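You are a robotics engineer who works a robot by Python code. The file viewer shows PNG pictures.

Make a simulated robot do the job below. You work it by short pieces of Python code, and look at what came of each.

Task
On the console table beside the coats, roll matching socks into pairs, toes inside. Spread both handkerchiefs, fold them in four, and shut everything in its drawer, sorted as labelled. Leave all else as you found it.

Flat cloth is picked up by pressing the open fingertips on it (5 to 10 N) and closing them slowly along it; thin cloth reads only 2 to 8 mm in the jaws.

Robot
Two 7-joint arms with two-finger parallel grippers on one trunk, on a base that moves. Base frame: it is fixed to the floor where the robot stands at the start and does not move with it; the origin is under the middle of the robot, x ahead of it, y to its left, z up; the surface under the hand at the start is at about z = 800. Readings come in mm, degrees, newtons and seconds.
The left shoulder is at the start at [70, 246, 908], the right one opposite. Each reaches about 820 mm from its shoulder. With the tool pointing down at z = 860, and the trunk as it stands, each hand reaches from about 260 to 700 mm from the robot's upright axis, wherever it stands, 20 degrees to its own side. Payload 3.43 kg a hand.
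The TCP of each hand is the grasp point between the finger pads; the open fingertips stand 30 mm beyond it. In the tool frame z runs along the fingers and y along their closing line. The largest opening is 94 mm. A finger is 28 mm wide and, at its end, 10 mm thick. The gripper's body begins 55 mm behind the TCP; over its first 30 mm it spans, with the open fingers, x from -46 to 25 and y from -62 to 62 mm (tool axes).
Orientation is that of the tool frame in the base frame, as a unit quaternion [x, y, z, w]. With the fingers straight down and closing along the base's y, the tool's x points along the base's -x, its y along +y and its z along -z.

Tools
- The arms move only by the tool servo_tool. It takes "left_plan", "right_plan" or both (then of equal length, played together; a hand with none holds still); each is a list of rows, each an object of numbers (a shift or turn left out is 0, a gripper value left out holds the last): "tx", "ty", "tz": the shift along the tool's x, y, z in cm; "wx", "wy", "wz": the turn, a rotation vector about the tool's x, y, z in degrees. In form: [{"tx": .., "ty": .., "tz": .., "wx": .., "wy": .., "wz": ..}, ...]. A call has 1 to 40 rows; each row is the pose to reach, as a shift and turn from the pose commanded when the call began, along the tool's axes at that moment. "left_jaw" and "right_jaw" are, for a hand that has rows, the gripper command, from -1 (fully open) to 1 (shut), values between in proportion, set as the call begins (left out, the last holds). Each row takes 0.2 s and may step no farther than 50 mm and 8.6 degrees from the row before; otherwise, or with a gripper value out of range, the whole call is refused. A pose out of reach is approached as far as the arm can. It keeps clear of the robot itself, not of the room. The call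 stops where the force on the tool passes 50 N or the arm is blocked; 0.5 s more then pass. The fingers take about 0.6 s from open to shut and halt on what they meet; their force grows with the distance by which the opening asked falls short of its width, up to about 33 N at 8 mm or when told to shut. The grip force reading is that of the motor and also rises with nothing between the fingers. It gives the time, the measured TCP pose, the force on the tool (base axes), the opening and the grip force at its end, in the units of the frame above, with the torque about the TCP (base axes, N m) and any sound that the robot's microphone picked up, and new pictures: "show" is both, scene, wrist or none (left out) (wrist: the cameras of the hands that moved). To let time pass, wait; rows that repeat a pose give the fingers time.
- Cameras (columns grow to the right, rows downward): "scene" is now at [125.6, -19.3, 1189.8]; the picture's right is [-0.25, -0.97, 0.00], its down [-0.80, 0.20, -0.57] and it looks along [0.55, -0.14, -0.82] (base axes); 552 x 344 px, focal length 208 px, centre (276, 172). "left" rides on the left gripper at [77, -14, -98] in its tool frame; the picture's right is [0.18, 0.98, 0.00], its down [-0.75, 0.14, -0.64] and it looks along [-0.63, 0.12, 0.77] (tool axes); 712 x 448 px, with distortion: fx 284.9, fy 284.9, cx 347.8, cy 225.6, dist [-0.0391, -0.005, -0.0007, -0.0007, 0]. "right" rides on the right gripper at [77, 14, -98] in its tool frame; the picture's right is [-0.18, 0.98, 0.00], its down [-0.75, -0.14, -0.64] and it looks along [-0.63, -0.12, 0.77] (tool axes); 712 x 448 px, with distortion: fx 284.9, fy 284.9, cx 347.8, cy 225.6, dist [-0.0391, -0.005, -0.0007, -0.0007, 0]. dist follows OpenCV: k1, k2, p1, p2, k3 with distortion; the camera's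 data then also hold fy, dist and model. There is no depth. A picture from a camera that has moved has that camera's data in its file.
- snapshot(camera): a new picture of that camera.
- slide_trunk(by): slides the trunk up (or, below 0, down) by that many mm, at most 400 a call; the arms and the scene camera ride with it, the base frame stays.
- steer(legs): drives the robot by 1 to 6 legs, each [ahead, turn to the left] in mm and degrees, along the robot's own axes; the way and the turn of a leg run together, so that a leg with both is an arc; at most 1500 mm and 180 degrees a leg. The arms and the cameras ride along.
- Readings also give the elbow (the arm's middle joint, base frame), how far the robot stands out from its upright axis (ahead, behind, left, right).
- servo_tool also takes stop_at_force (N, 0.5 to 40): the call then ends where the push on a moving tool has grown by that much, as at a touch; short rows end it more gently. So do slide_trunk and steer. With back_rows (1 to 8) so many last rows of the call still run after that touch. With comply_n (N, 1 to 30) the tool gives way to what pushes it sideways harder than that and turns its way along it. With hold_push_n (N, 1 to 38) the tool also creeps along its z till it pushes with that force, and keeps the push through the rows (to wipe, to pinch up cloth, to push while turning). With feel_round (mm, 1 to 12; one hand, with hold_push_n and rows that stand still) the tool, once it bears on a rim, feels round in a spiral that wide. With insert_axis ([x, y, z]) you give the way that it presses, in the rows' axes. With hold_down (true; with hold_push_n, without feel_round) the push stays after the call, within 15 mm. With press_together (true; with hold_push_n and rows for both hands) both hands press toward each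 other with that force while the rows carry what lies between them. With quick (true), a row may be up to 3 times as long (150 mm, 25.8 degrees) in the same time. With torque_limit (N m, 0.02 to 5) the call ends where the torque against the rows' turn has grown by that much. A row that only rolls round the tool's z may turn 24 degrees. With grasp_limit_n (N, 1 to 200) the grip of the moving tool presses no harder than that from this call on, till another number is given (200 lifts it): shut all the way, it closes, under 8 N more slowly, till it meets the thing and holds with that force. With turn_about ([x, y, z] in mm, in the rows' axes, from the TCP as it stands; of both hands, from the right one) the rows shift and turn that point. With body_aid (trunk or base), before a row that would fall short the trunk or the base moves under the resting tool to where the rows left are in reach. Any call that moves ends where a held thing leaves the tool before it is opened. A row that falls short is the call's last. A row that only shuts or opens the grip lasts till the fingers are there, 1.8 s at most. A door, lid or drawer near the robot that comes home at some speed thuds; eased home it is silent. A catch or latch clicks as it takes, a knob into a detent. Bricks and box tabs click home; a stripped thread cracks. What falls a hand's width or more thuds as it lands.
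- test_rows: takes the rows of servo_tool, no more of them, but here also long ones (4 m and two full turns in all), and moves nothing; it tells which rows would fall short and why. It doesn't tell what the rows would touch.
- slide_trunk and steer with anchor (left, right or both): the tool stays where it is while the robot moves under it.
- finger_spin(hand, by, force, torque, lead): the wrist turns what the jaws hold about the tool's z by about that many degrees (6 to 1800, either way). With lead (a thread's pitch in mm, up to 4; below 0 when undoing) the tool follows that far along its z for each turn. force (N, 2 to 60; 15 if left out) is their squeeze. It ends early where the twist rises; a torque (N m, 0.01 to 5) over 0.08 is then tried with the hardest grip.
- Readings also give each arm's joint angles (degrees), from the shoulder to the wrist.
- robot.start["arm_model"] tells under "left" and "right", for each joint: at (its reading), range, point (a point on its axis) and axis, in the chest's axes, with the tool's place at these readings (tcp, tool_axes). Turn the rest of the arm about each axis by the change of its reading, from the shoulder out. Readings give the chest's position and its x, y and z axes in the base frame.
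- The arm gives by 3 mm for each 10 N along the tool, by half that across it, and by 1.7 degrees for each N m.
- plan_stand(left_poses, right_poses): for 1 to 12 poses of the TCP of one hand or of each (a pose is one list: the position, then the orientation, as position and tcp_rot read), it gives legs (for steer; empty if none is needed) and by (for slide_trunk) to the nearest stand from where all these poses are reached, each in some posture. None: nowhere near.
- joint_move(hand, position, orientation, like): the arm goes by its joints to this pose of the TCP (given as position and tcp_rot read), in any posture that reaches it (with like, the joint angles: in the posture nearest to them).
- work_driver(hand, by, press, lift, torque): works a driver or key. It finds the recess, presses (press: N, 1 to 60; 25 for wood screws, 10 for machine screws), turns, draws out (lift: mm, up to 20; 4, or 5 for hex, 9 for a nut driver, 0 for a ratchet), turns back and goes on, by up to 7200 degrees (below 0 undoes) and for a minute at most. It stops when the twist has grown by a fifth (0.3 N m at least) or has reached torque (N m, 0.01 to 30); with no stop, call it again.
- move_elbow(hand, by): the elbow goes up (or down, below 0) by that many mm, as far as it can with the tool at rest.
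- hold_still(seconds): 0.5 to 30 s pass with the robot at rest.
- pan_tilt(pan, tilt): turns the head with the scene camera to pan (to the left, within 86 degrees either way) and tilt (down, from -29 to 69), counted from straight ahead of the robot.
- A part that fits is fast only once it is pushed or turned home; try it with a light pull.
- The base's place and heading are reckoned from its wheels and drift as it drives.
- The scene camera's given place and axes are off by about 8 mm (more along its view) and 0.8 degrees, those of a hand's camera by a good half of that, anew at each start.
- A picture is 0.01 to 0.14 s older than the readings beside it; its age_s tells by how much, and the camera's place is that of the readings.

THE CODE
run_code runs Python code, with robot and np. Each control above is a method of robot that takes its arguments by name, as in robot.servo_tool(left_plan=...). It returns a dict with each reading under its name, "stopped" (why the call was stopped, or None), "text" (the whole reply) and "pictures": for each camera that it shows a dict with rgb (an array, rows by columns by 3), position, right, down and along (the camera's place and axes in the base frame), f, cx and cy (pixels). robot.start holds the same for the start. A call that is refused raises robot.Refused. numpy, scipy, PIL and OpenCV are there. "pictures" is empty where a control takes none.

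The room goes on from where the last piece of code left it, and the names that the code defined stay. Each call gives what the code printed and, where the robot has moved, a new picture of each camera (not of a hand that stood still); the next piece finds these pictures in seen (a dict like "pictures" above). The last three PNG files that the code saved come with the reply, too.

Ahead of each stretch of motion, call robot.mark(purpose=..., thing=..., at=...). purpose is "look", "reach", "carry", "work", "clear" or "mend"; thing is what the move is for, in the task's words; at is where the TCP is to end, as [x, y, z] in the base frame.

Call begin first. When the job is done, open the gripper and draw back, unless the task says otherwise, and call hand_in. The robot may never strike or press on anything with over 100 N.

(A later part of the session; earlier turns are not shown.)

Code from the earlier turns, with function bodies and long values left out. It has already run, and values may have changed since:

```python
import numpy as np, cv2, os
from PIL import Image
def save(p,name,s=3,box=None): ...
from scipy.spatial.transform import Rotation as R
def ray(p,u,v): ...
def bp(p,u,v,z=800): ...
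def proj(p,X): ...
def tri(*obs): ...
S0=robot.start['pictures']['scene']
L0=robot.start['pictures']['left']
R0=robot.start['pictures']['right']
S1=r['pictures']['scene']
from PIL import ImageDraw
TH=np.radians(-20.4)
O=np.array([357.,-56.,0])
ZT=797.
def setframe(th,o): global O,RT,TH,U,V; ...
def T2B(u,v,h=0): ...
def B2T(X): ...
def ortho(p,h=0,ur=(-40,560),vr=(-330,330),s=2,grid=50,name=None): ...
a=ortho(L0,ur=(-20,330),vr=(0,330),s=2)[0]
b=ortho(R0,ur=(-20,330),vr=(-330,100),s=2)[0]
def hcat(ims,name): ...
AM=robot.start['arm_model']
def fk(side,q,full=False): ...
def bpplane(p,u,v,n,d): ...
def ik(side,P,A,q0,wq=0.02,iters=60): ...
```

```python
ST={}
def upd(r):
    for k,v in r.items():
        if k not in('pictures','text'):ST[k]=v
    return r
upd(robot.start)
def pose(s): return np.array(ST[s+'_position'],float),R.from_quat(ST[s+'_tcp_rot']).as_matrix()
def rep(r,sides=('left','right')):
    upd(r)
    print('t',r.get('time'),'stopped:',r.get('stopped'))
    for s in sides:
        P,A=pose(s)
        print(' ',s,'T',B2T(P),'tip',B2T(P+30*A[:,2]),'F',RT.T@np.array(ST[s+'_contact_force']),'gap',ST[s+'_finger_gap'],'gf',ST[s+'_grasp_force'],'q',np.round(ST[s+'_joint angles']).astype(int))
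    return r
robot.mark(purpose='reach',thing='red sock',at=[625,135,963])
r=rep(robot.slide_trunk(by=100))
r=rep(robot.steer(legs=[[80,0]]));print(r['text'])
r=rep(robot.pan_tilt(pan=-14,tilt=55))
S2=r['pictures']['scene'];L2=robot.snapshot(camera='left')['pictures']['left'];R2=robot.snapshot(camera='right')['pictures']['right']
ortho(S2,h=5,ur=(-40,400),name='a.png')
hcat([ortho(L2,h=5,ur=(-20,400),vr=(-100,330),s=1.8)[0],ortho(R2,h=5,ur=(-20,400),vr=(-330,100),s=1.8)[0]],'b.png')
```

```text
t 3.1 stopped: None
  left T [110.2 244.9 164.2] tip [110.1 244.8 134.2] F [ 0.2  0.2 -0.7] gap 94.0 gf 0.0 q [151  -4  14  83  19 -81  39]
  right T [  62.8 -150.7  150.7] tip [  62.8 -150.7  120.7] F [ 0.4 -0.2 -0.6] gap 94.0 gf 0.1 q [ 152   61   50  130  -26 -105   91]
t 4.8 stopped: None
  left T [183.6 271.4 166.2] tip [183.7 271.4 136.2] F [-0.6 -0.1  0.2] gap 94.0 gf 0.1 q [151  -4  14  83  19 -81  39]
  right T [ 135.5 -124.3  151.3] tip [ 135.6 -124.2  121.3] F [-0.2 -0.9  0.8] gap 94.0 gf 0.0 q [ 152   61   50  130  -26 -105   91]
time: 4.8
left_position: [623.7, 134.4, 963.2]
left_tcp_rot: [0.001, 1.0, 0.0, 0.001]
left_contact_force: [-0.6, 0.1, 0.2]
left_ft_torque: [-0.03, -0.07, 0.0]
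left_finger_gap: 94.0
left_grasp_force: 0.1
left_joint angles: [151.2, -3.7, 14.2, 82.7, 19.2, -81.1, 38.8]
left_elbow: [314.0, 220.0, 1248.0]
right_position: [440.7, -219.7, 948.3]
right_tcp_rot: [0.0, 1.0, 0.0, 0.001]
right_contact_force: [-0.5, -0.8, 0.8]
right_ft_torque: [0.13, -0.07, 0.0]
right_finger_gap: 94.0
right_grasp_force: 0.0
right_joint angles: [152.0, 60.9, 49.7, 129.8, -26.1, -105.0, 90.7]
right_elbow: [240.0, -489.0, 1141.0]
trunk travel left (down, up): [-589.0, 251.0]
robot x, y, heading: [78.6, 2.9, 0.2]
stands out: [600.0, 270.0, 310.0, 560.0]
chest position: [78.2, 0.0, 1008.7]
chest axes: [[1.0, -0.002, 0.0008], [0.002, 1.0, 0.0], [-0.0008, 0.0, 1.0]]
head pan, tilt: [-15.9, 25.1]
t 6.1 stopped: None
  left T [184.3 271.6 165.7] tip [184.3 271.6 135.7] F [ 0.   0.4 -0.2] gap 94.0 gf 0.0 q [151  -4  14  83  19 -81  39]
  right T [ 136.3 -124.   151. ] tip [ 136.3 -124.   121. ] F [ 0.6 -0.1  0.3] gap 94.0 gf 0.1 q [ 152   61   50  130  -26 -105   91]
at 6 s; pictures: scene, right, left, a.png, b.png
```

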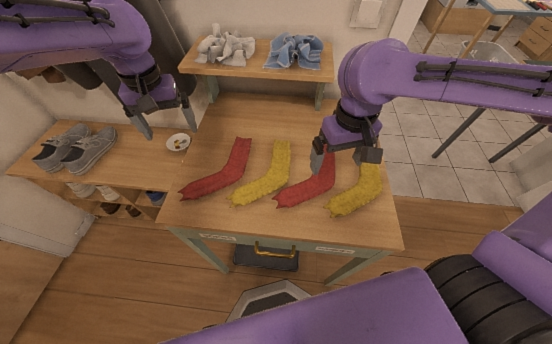

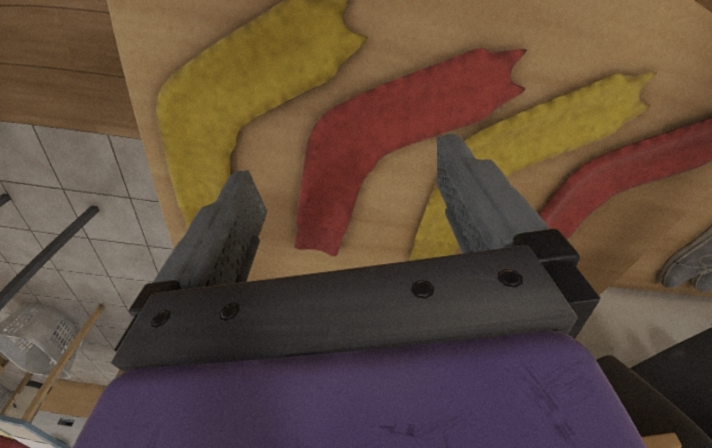

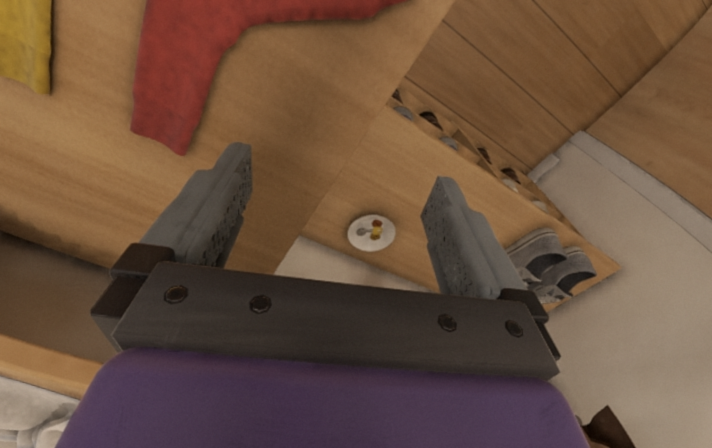

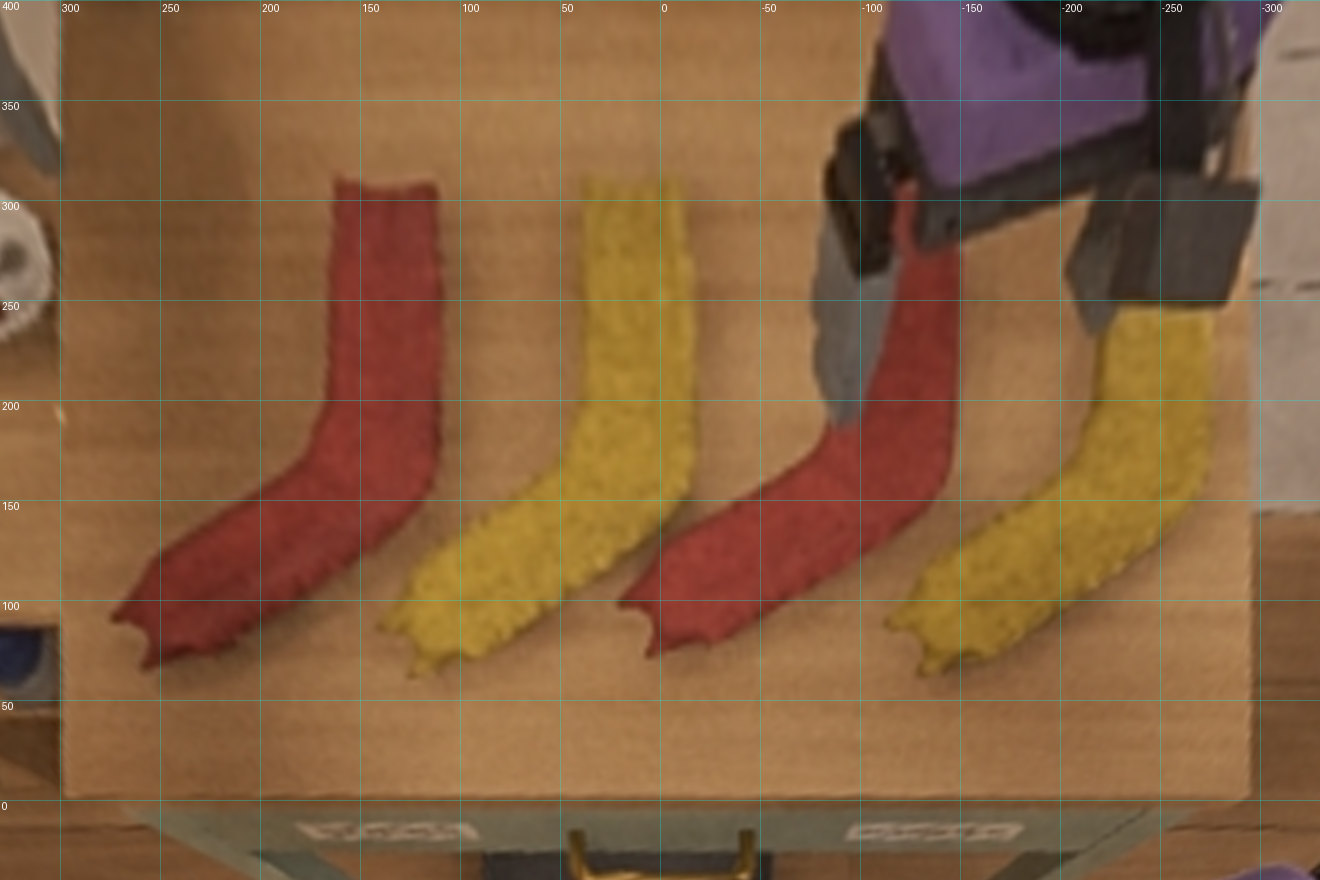

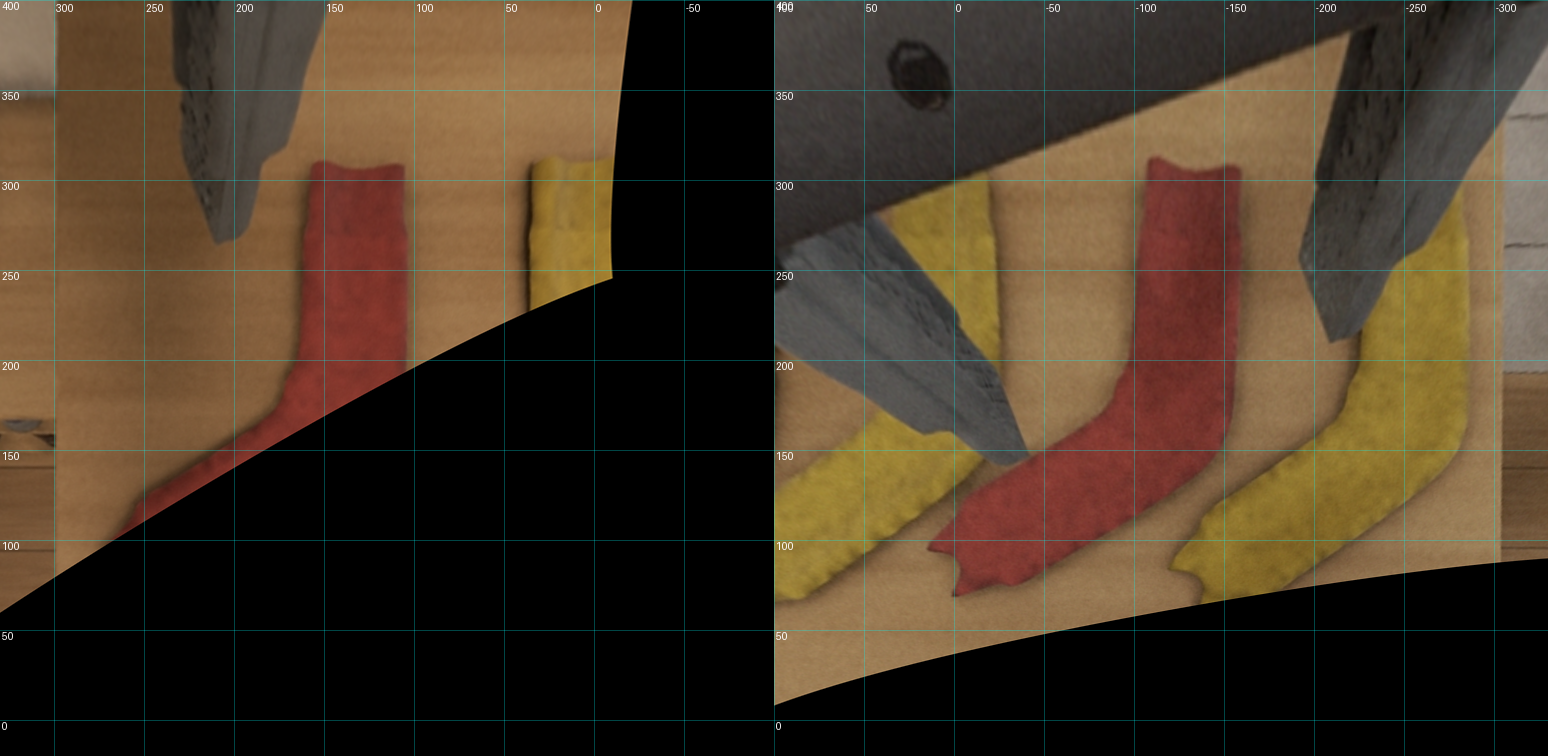

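```python
from scipy.spatial.transform import Slerp
from scipy.ndimage import gaussian_filter1d
def ori(yaw=0,ax=0,ay=0,pre=None):
    # yaw about up (table frame); then turns about the tool's own x (ax) and y (ay); pre: rotvec (deg) in table axes
    A=np.stack([-U,V,[0,0,-1]],1)
    A=R.from_rotvec([0,0,np.radians(yaw)]).as_matrix()@A
    A=A@R.from_rotvec([np.radians(ax),0,0]).as_matrix()@R.from_rotvec([0,np.radians(ay),0]).as_matrix()
    if pre is not None:A=R.from_rotvec(RT@np.radians(pre)).as_matrix()@A
    return A
def W(u,v,h,A,off=30):
    # pose whose point 'off' mm beyond the TCP (30: the fingertips) is at u,v,h
    return (T2B(u,v,h)-off*A[:,2],A)
def ang(A,B):return np.degrees(R.from_matrix(A.T@B).magnitude())
def seglen(w,v,wv):return np.array([max(np.linalg.norm(b[0]-a[0])/v,ang(a[1],b[1])/wv,1e-3) for a,b in zip(w[:-1],w[1:])])
def sample(w,L,n,smooth):
    t=np.r_[0,np.cumsum(L)]/sum(L);N=400;s=np.linspace(0,1,N);t[-1]=1
    P=np.stack([np.interp(s,t,[x[0][i] for x in w]) for i in range(3)],1)
    Q=Slerp(t,R.from_matrix([x[1] for x in w]))(s).as_quat()
    for i in range(1,N):
        if Q[i]@Q[i-1]<0:Q[i]*=-1
    X=np.c_[P,Q]
    if smooth>0 and len(w)>2:
        sg=min(smooth*N/sum(L),N/8);pad=np.r_[2*X[0]-X[:0:-1],X,2*X[-1]-X[-2::-1]]
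        X=gaussian_filter1d(pad,sg,axis=0)[N-1:2*N-1]
    k=np.arange(1,n+1);wt=np.minimum(1,np.minimum(k-.2,n+.8-k)/2.);tt=np.cumsum(wt)/wt.sum()
    Y=np.stack([np.interp(tt,s,X[:,i]) for i in range(7)],1)
    return [(y[:3],R.from_quat(y[3:]).as_matrix()) for y in Y]
def torows(p0,ps):
    out=[]
    for P,A in ps:
        t=p0[1].T@(P-p0[0])/10;w=np.degrees(R.from_matrix(p0[1].T@A).as_rotvec())
        out.append(dict(zip(('tx','ty','tz','wx','wy','wz'),[round(float(x),3) for x in np.r_[t,w]])))
    return out
def jaw(g):return float(np.clip(1-2*g/94,-1,1))
def mkplan(left=None,right=None,v=35,wv=7.5,smooth=0.8,hold=0):
    ws={s:[pose(s)]+list(w) for s,w in (('left',left),('right',right)) if w}
    Ls={s:seglen(w,v,wv) for s,w in ws.items()}
    if len(ws)==2 and len(ws['left'])==len(ws['right']):
        m=np.maximum(Ls['left'],Ls['right']);Ls={s:m for s in ws}
    n=int(np.ceil(max(sum(L) for L in Ls.values())+1.4))
    ps={s:sample(ws[s],Ls[s],n,smooth) for s in ws}
    return {s:p+[p[-1]]*hold for s,p in ps.items()}
def go(left=None,right=None,v=35,wv=7.5,smooth=0.8,hold=0,lg=None,rg=None,test=False,**kw):
    ps=mkplan(left,right,v,wv,smooth,hold);n=len(next(iter(ps.values())))
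    if test:
        if n>40:ps={s:p[::-1][::int(np.ceil(n/40))][::-1] for s,p in ps.items()}
        r=robot.test_rows(**{s+'_plan':torows(pose(s),p) for s,p in ps.items()});print(n,'rows:',r['text'][:900]);return r
    if lg is not None:kw['left_jaw']=jaw(lg)
    if rg is not None:kw['right_jaw']=jaw(rg)
    nc=int(np.ceil(n/40));m=int(np.ceil(n/nc));p0={s:pose(s) for s in ps}
    for i in range(0,n,m):
        r=robot.servo_tool(**{s+'_plan':torows(p0[s],p[i:i+m]) for s,p in ps.items()},**kw);upd(r)
        p0={s:p[min(i+m,n)-1] for s,p in ps.items()}
        if r['stopped']:break
    rep(r,list(ps))
    for s,p in ps.items():
        e=np.linalg.norm(pose(s)[0]-p[-1][0]);a=ang(pose(s)[1],p[-1][1])
        if e>3 or a>2:print('   ',s,'off by %.1f mm %.1f deg'%(e,a))
    return r
def grip(lg=None,rg=None,n=1,**kw):
    a={}
    if lg is not None:a.update(left_plan=[{'tz':0}]*n,left_jaw=jaw(lg))
    if rg is not None:a.update(right_plan=[{'tz':0}]*n,right_jaw=jaw(rg))
    return rep(robot.servo_tool(**a,**kw),[s for s,g in (('left',lg),('right',rg)) if g is not None])
def mark(p,t,w):robot.mark(purpose=p,thing=t,at=[float(x) for x in (w[0] if isinstance(w,tuple) else w)])
def snap(c):return robot.snapshot(camera=c)['pictures'][c]
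def simq(side,ws,dz=0,q0=None):
    q=np.array(ST[side+'_joint angles'] if q0 is None else q0,float);C=np.array(ST['chest position'])+[0,0,dz];CA=np.array(ST['chest axes']).T
    w=[pose(side)]+list(ws)
    for a,b in zip(w[:-1],w[1:]):
        for P,A in sample([a,b],[1],8,0):q,e,ea=ik(side,CA.T@(P-C),CA.T@A,q)
        pts=fk(side,q,True)[2]
        print(side,np.round(q).astype(int),'err %.0f %.0f'%(e,ea),'elbow',B2T(CA@pts[3]+C),'wrist',B2T(CA@pts[5]+C))
AL=ori(31);AR=ori(90)
wl=[W(102,232,30,AL)];wr=[W(280,134,30,AR)]
simq('left',wl+[W(107,-30,10,AL)]);simq('right',wr+[W(280,-131,10,AR)]);simq('right',[W(280,134,30,ori(-90))])
go(wl,wr,test=True);
```

```text
left [157  -8  15 111  16 -53  40] err 0 0 elbow [-155.6  212.1  464.5] wrist [101.9 232.  250.1]
left [145 -20  50  93  -4 -60  91] err 0 0 elbow [-100.9  156.   416.9] wrist [107. -30. 230.]
right [ 104   10   73   63  -39 -101   12] err 0 0 elbow [ 143.5 -171.8  275.8] wrist [280. 134. 250.]
right [ 112   59   67  105  -50 -100    4] err 0 0 elbow [ 105.2 -415.8  263.8] wrist [ 280. -131.  230.]
right [124  -5  34  63  -5 -80 169] err 0 0 elbow [  91.2 -124.   353.1] wrist [280. 134. 250.]
11 rows: every row is in reach
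at 6 s; pictures: scene
```

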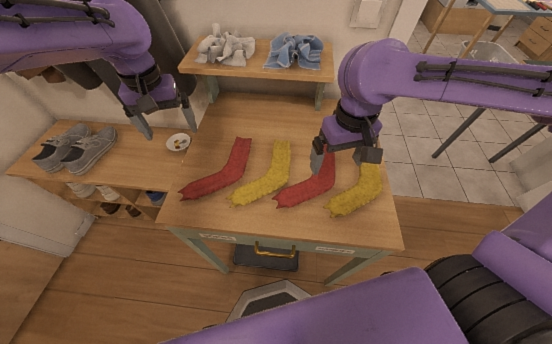

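```python
save(S2,'a.png',8,(165,10,350,125))
print(B2T(tri((S0,487/3,35/3),(S1,535/3,484/3),(S2,178,67))[0]))
print(B2T(tri((S0,990/3,58/3),(S1,940/3,492/3),(S2,333,78))[0]))
save(L2,'b.png',5,(0,200,200,448))
```

```text
[372.3 307.3 192.4]
[ 355.  -109.9  199.8]
at 6 s; pictures: a.png, b.png
```

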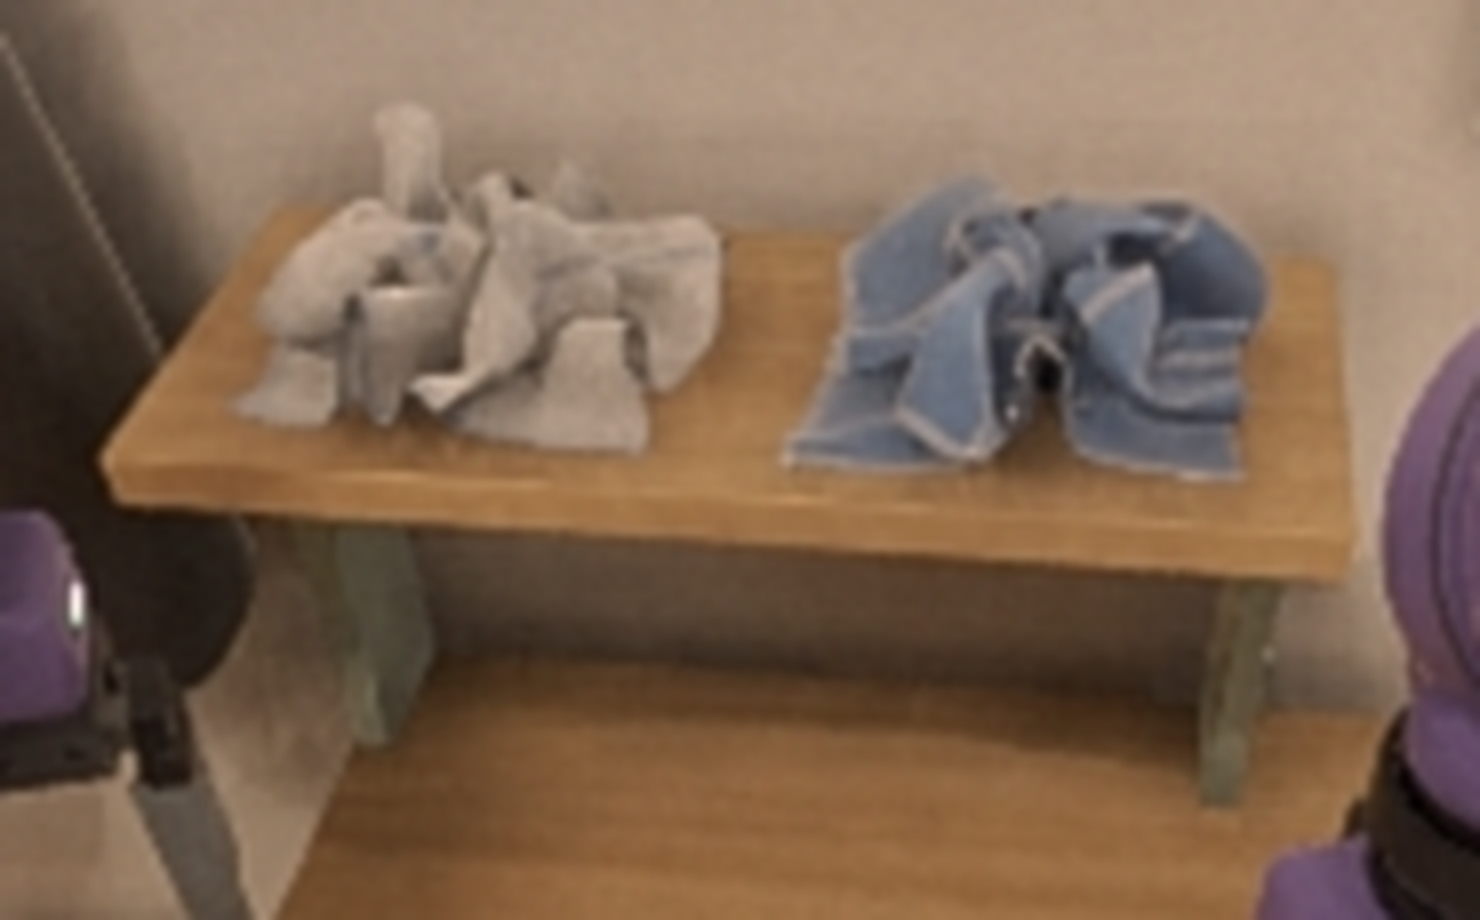

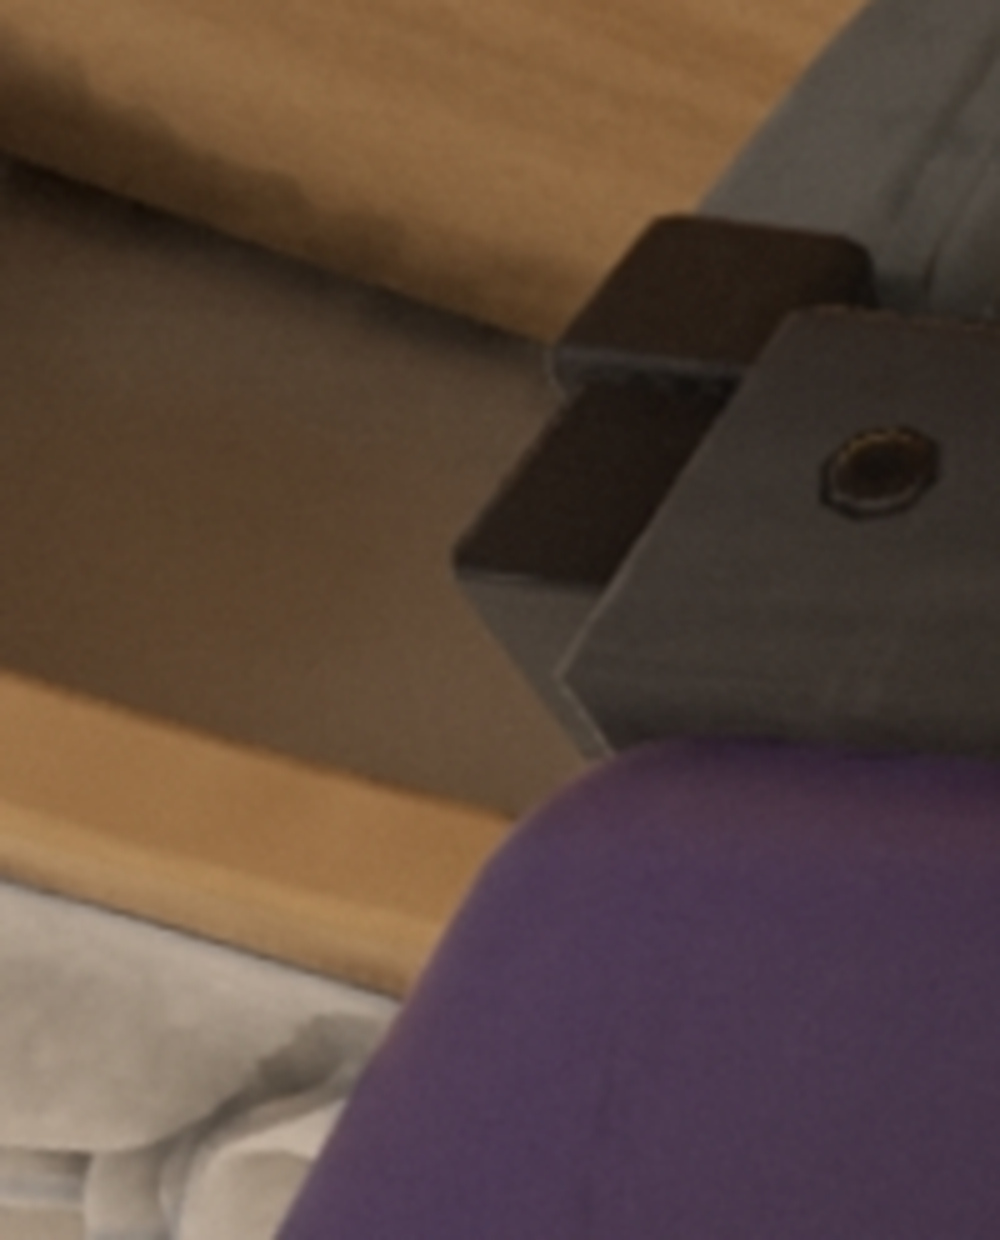

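```python
for (u,v) in ((0,785/5+200),(200/5,895/5+200),(400/5,975/5+200)):print([bpplane(L2,u,v,[0,0,1],h) for h in (175,195)])
AL=ori(35);AR=ori(90)
wl=[W(101,231,25,AL)];wr=[W(275,134,25,AR)]
mark('reach','red sock',wl[0])
r=go(wl,wr,lg=36,rg=36,show='both')
```

```text
[array([440.3, 103.2, 175. ]), array([366.9, 132.4, 195. ])]
[array([467.2, 130.6, 175. ]), array([387.6, 153.5, 195. ])]
[array([484.5, 162.6, 175. ]), array([401. , 178.3, 195. ])]
t 8.9 stopped: None
  left T [101.1 231.1  54.8] tip [101.2 231.2  24.8] F [-0.5  0.4 -0.2] gap 35.6 gf 0.0 q [157  -9  15 112  17 -51  43]
  right T [274.5 134.2  54.7] tip [274.5 134.2  24.7] F [ 1.  -0.4 -0.1] gap 36.2 gf 0.0 q [ 104   10   73   65  -40 -100   13]
at 9 s; pictures: scene, right, left
```

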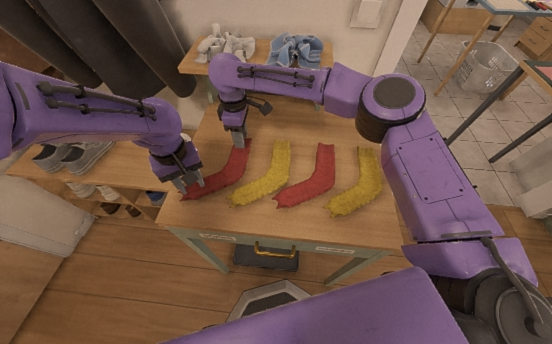

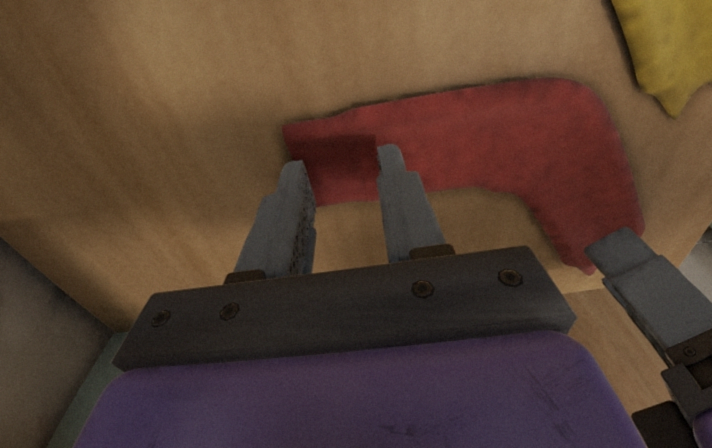

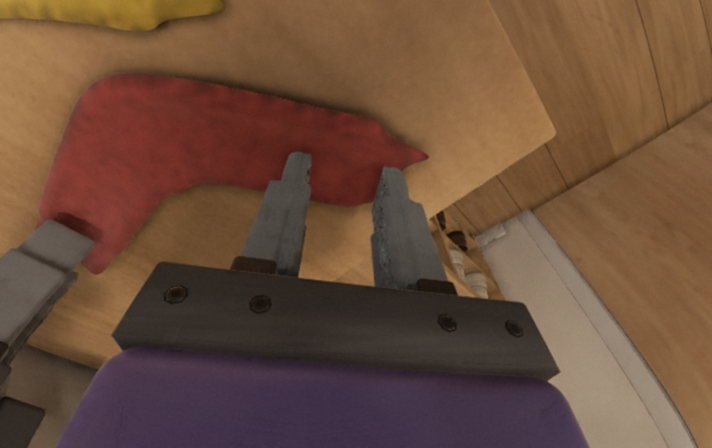

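```python
L3=seen['left'];R3=seen['right'];S3=seen['scene']
mark('reach','red sock',W(101,231,3,AL))
r=go([W(101,231,11,AL)],[W(275,134,11,AR)],v=10)
r=rep(robot.servo_tool(left_plan=[{'tz':0}]*5,right_plan=[{'tz':0}]*5,hold_push_n=6));print(r['text'])
```

```text
t 9.9 stopped: None
  left T [101.1 231.4  41.2] tip [101.1 231.3  11.2] F [0.5 0.1 0. ] gap 35.6 gf 0.1 q [155  -9  14 112  17 -49  42]
  right T [275.9 133.6  41.9] tip [275.9 133.6  11.9] F [-0.1 -0.3  0.2] gap 36.2 gf 0.2 q [103  10  72  65 -41 -98  12]
t 11.2 stopped: None
  left T [101.  231.1  35.2] tip [101.1 231.    5.2] F [0.2 0.4 8.9] gap 35.6 gf 0.1 q [154 -10  14 112  16 -48  41]
  right T [275.4 133.7  35.7] tip [275.5 133.8   5.7] F [1.2 0.1 6.7] gap 36.2 gf 0.7 q [103  10  72  65 -42 -97  12]
time: 11.2
left_position: [532.2, 125.4, 832.2]
left_tcp_rot: [-0.126, 0.992, -0.003, 0.001]
left_contact_force: [0.3, 0.3, 8.9]
left_mean force: [0.6, 0.14, 2.11]
left_ft_torque: [0.09, 0.02, 0.01]
left_finger_gap: 35.6
left_grasp_force: 0.1
left_joint angles: [154.4, -9.7, 14.4, 111.6, 16.4, -47.9, 41.4]
left_elbow: [298.0, 190.0, 1253.0]
right_position: [661.7, -26.7, 832.7]
right_tcp_rot: [-0.57, 0.822, 0.0, 0.003]
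right_contact_force: [1.2, -0.3, 6.7]
right_mean force: [0.56, -0.47, 2.35]
right_ft_torque: [0.02, -0.13, 0.01]
right_finger_gap: 36.2
right_grasp_force: 0.7
right_joint angles: [102.7, 10.0, 71.8, 65.0, -42.3, -97.1, 11.5]
right_elbow: [433.0, -270.0, 1064.0]
left joints allow a turn about the tool's z of: [320.0, -30.0]
right joints allow a turn about the tool's z of: [190.0, -200.0]
trunk travel left (down, up): [-589.0, 251.0]
robot x, y, heading: [78.6, 2.9, 0.2]
stands out: [640.0, 270.0, 310.0, 350.0]
chest position: [77.8, -0.1, 1009.4]
chest axes: [[1.0, -0.002, 0.0013], [0.002, 1.0, 0.0002], [-0.0013, -0.0002, 1.0]]
head pan, tilt: [-14.0, 55.1]
at 12 s; pictures: scene, right, left
```

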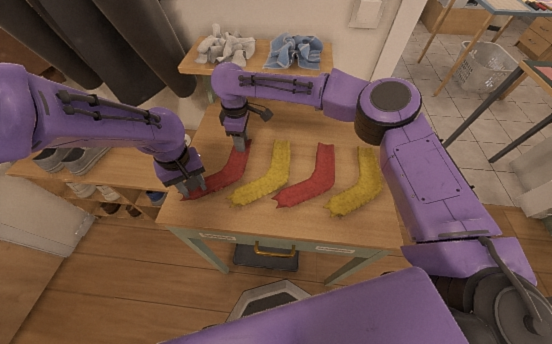

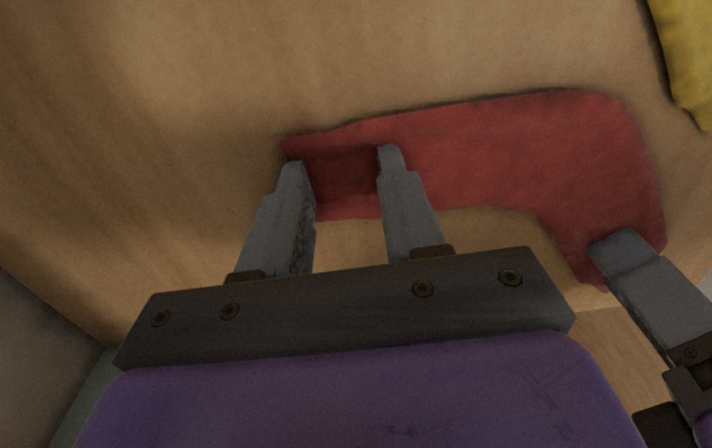

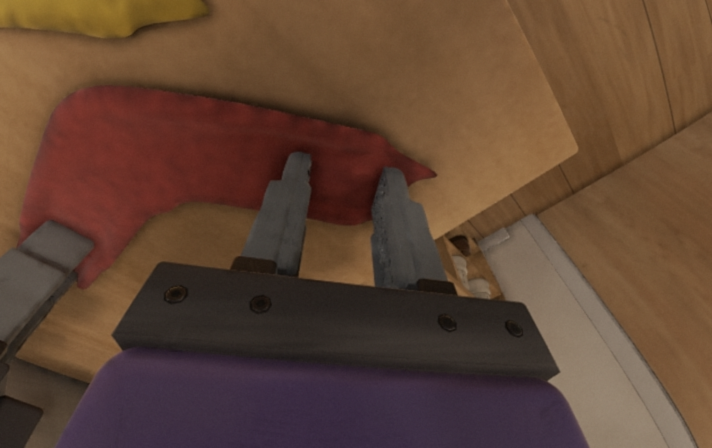

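```python
mark('work','red sock',pose('left'))
r=grip(0,0,n=6,hold_push_n=6,grasp_limit_n=15,show='both')
p=r['pictures'];hcat([Image.fromarray(p['left']['rgb']).crop((200,60,500,300)).resize((900,720),Image.LANCZOS),Image.fromarray(p['right']['rgb']).crop((200,60,500,300)).resize((900,720),Image.LANCZOS)],'a.png')
```

```text
t 14.7 stopped: None
  left T [101.1 230.4  35.4] tip [101.2 230.3   5.4] F [0.6 0.7 6.5] gap 3.4 gf 16.5 q [154 -10  14 111  17 -48  42]
  right T [274.3 134.1  35.8] tip [274.5 134.2   5.8] F [-0.6 -0.7  5.6] gap 3.4 gf 17.7 q [103  10  71  65 -42 -97  12]
at 15 s; pictures: scene, right, left, a.png
```

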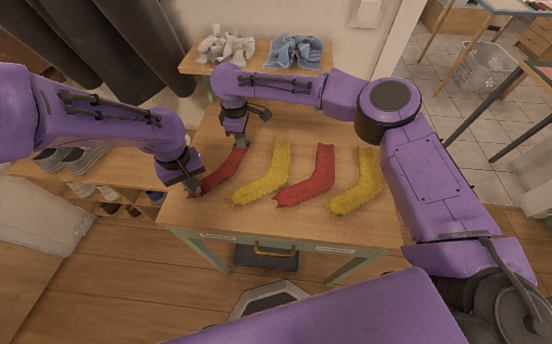

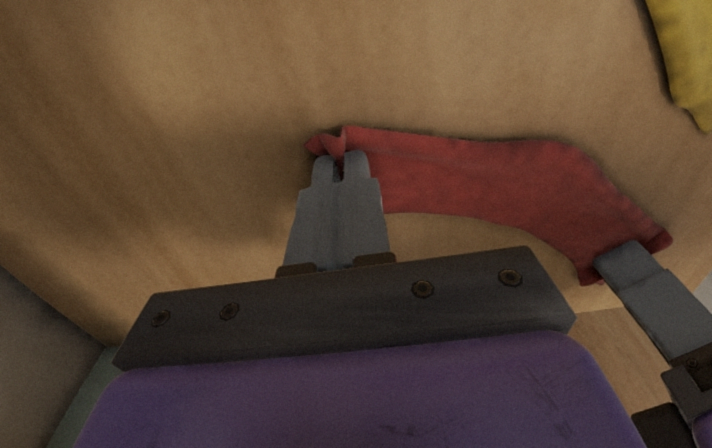

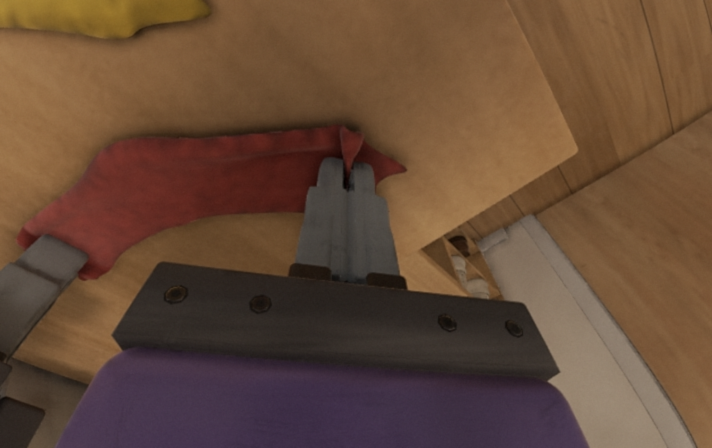

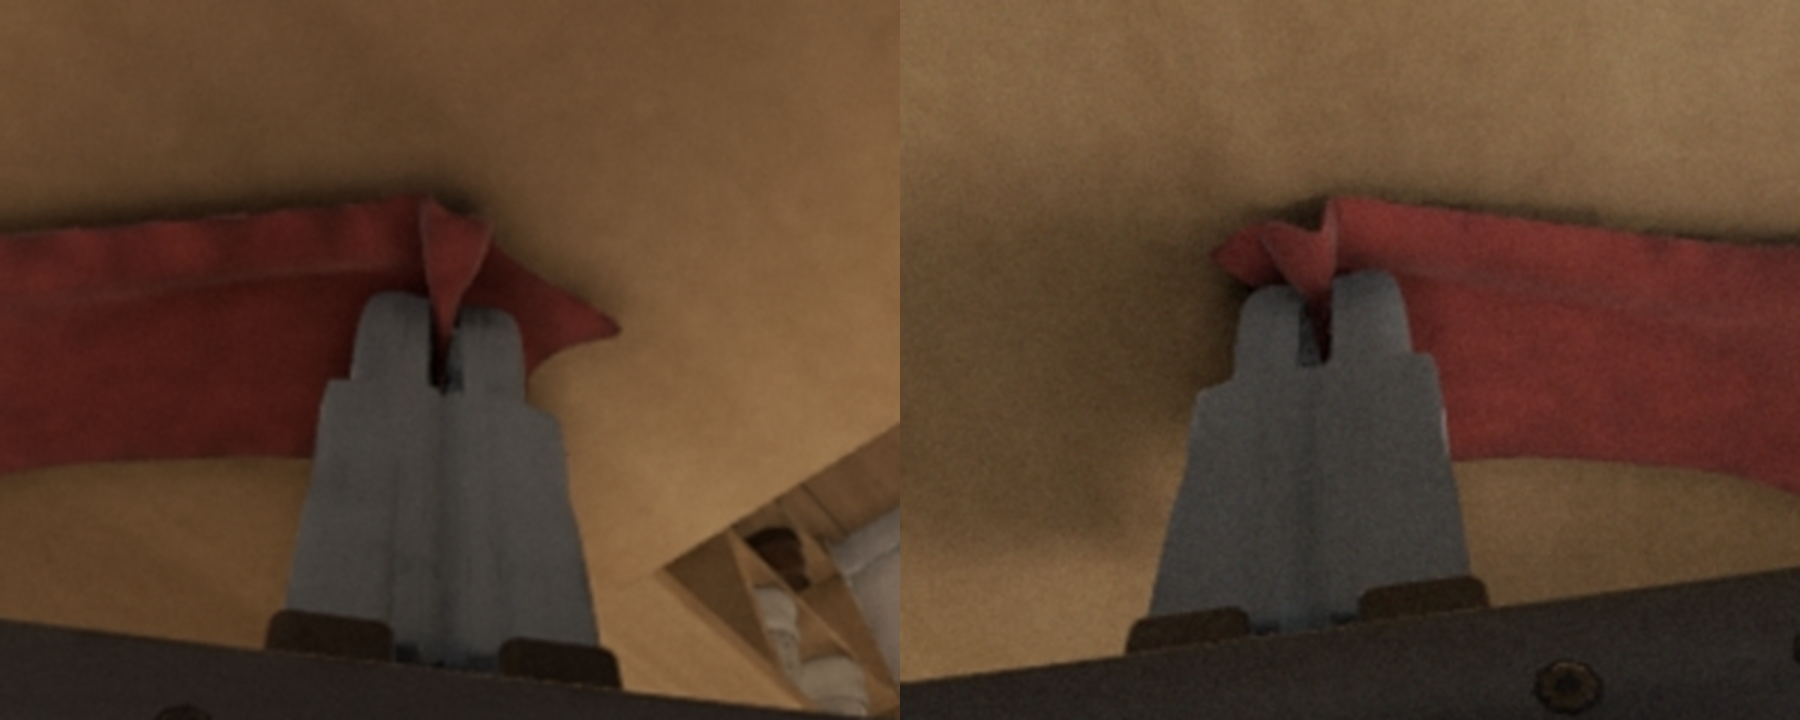

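```python
wl=[W(103,230,60,AL),W(104,170,80,AL),W(106,-32,65,AL)];wr=[W(272,135,60,AR),W(270,75,80,AR),W(270,-133,65,AR)]
mark('carry','red sock',wl[-1])
r=go(wl,wr,v=28,show='both')
save(r['pictures']['scene'],'a.png',5,(170,80,420,260))
```

```text
t 18.2 stopped: None
  left T [105.3 -31.5  92.5] tip [105.2 -31.5  62.5] F [1.  0.3 0.1] gap 3.4 gf 16.5 q [146 -14  56  92  -5 -70 101]
  right T [ 271.5 -133.4   91.7] tip [ 271.4 -133.5   61.7] F [-0.6 -0.1  0.2] gap 3.4 gf 17.4 q [ 118   60   68  106  -41 -108    8]
    right off by 3.7 mm 0.3 deg
at 18 s; pictures: scene, right, left, a.png
```

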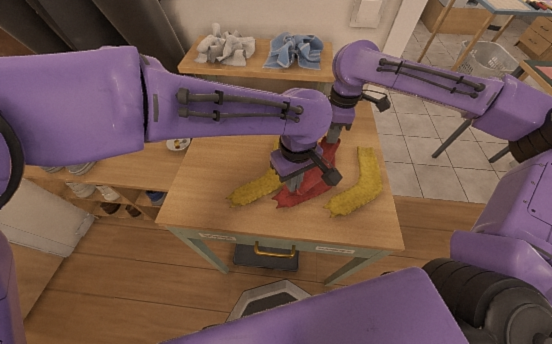

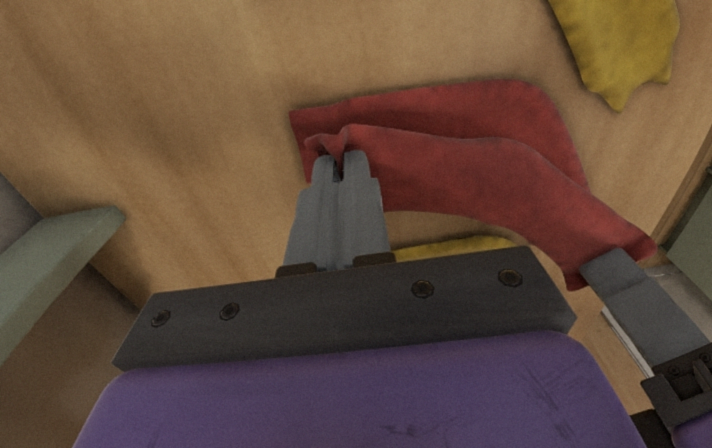

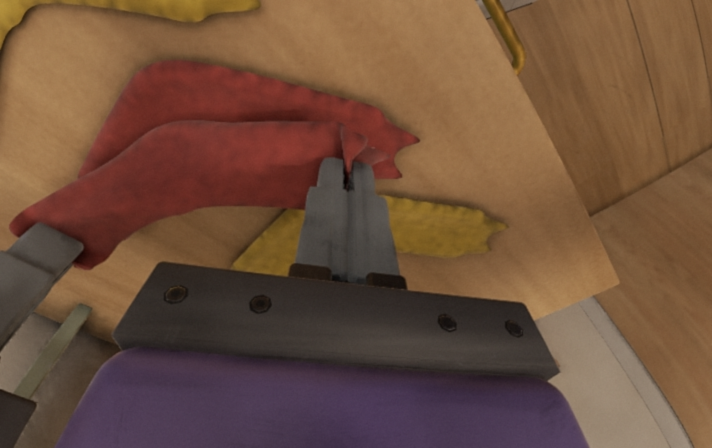

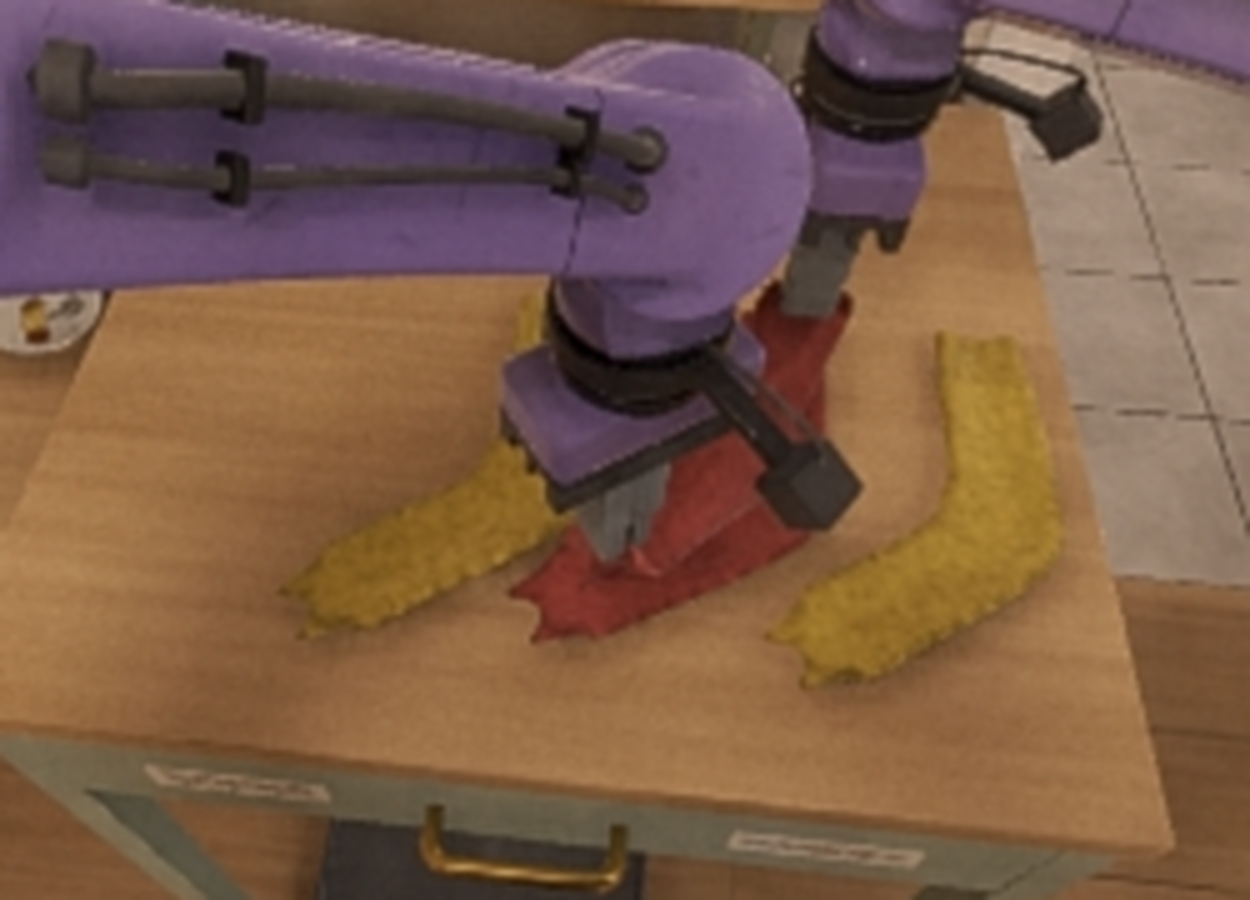

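```python
wl=[W(111,-43,40,AL),W(115,-42,14,AL)];wr=[W(258,-136,40,AR),W(258,-132,14,AR)]
mark('carry','red sock',wl[-1])
r=go(wl,wr,v=14,show='both')
save(r['pictures']['scene'],'a.png',5,(170,80,420,260))
```

```text
t 20.7 stopped: None
  left T [115.1 -42.2  43.8] tip [115.2 -42.2  13.8] F [-0.1 -0.4  0.4] gap 3.4 gf 15.6 q [122  -9  67  89 -33 -79 122]
  right T [ 258.3 -131.8   43.8] tip [ 258.2 -131.9   13.8] F [ 0.6 -0.2  0.3] gap 3.4 gf 17.5 q [ 113   62   67  110  -49 -101    8]
at 21 s; pictures: scene, right, left, a.png
```

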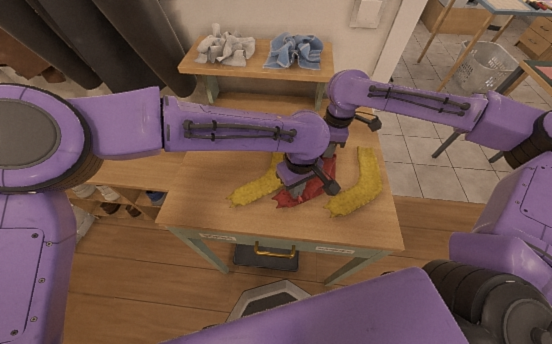

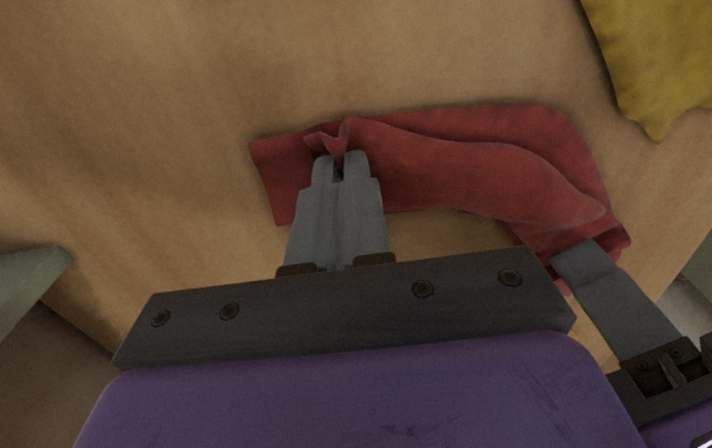

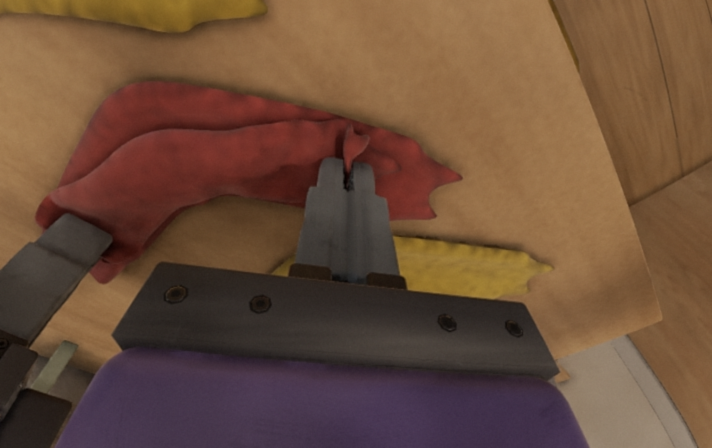

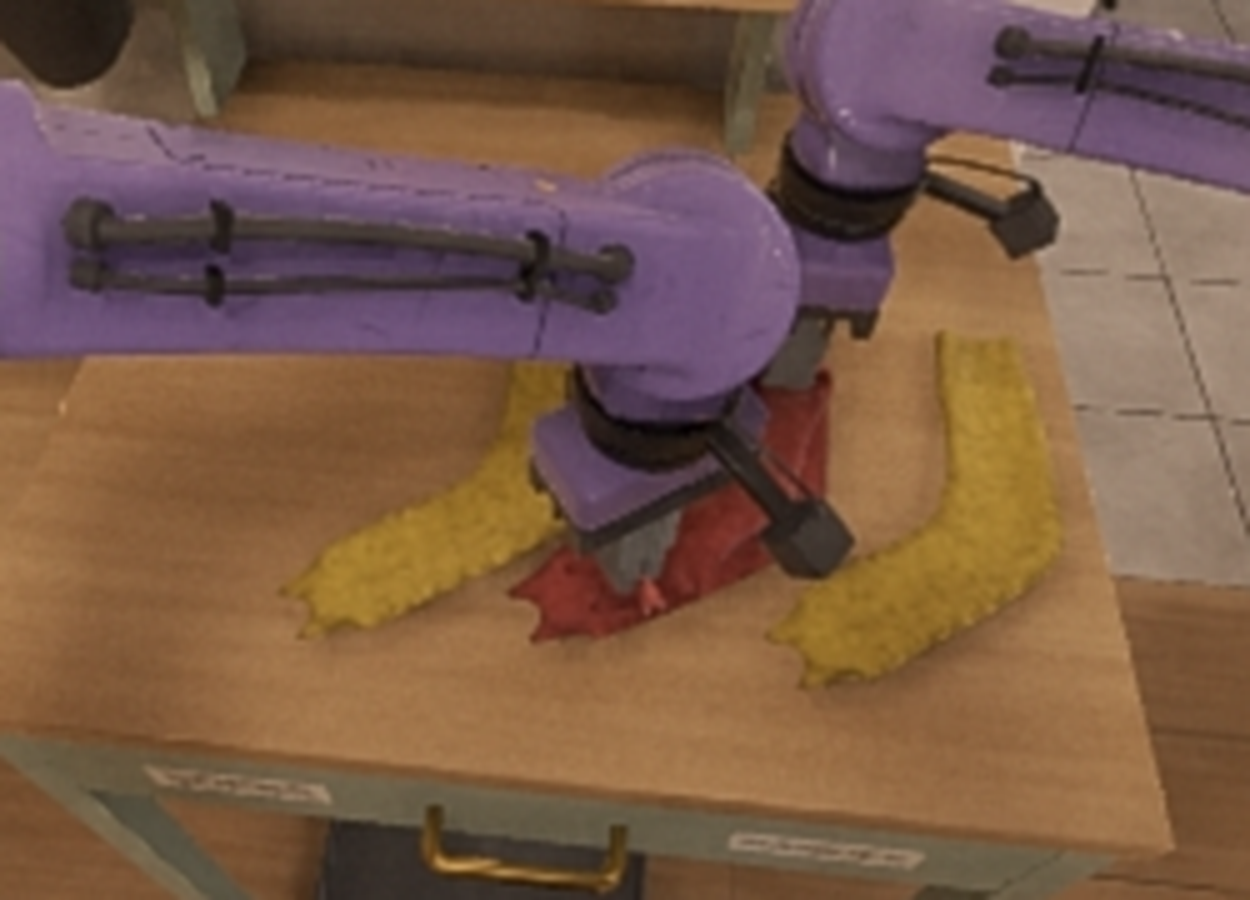

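```python
wl=[W(104,-26,13,AL)];wr=[W(276,-132,13,AR)]
mark('clear','red sock',wl[-1])
r=go(wl,wr,v=10,lg=36,rg=36)
wl=[W(104,-30,50,AL),W(96,-160,60,AL)];wr=[W(276,-136,50,AR),W(275,-258,60,AR)]
mark('reach','yellow sock',wl[-1])
r=go(wl,wr,v=35,show='both')
p=r['pictures'];L4,R4,S4=p['left'],p['right'],p['scene']
hcat([ortho(L4,h=7,ur=(30,350),vr=(-310,60),s=2)[0],ortho(R4,h=7,ur=(30,350),vr=(-310,60),s=2)[0]],'a.png')
```

```text
t 22.1 stopped: None
  left T [104.3 -25.5  43.6] tip [104.2 -25.5  13.6] F [-0.1  0.2 -0.1] gap 36.5 gf 0.0 q [122  -5  67  94 -34 -78 122]
  right T [ 275.8 -131.8   43. ] tip [ 276.  -131.8   13. ] F [-0.2  0.2 -0.5] gap 36.5 gf 0.1 q [ 113   60   67  107  -50 -100    5]
t 24.8 stopped: None
  left T [  96.3 -148.2   88.6] tip [  96.4 -148.2   58.6] F [ 0.5 -0.   0.3] gap 36.5 gf 0.1 q [ 104  -22   90   73  -41 -108  144]
  right T [ 275.2 -258.3   89.6] tip [ 275.2 -258.1   59.6] F [ 0.6  0.6 -0.2] gap 36.5 gf 0.0 q [ 123   80   66  110  -43 -117   -2]
    left off by 11.9 mm 0.1 deg
at 25 s; pictures: scene, right, left, a.png
```

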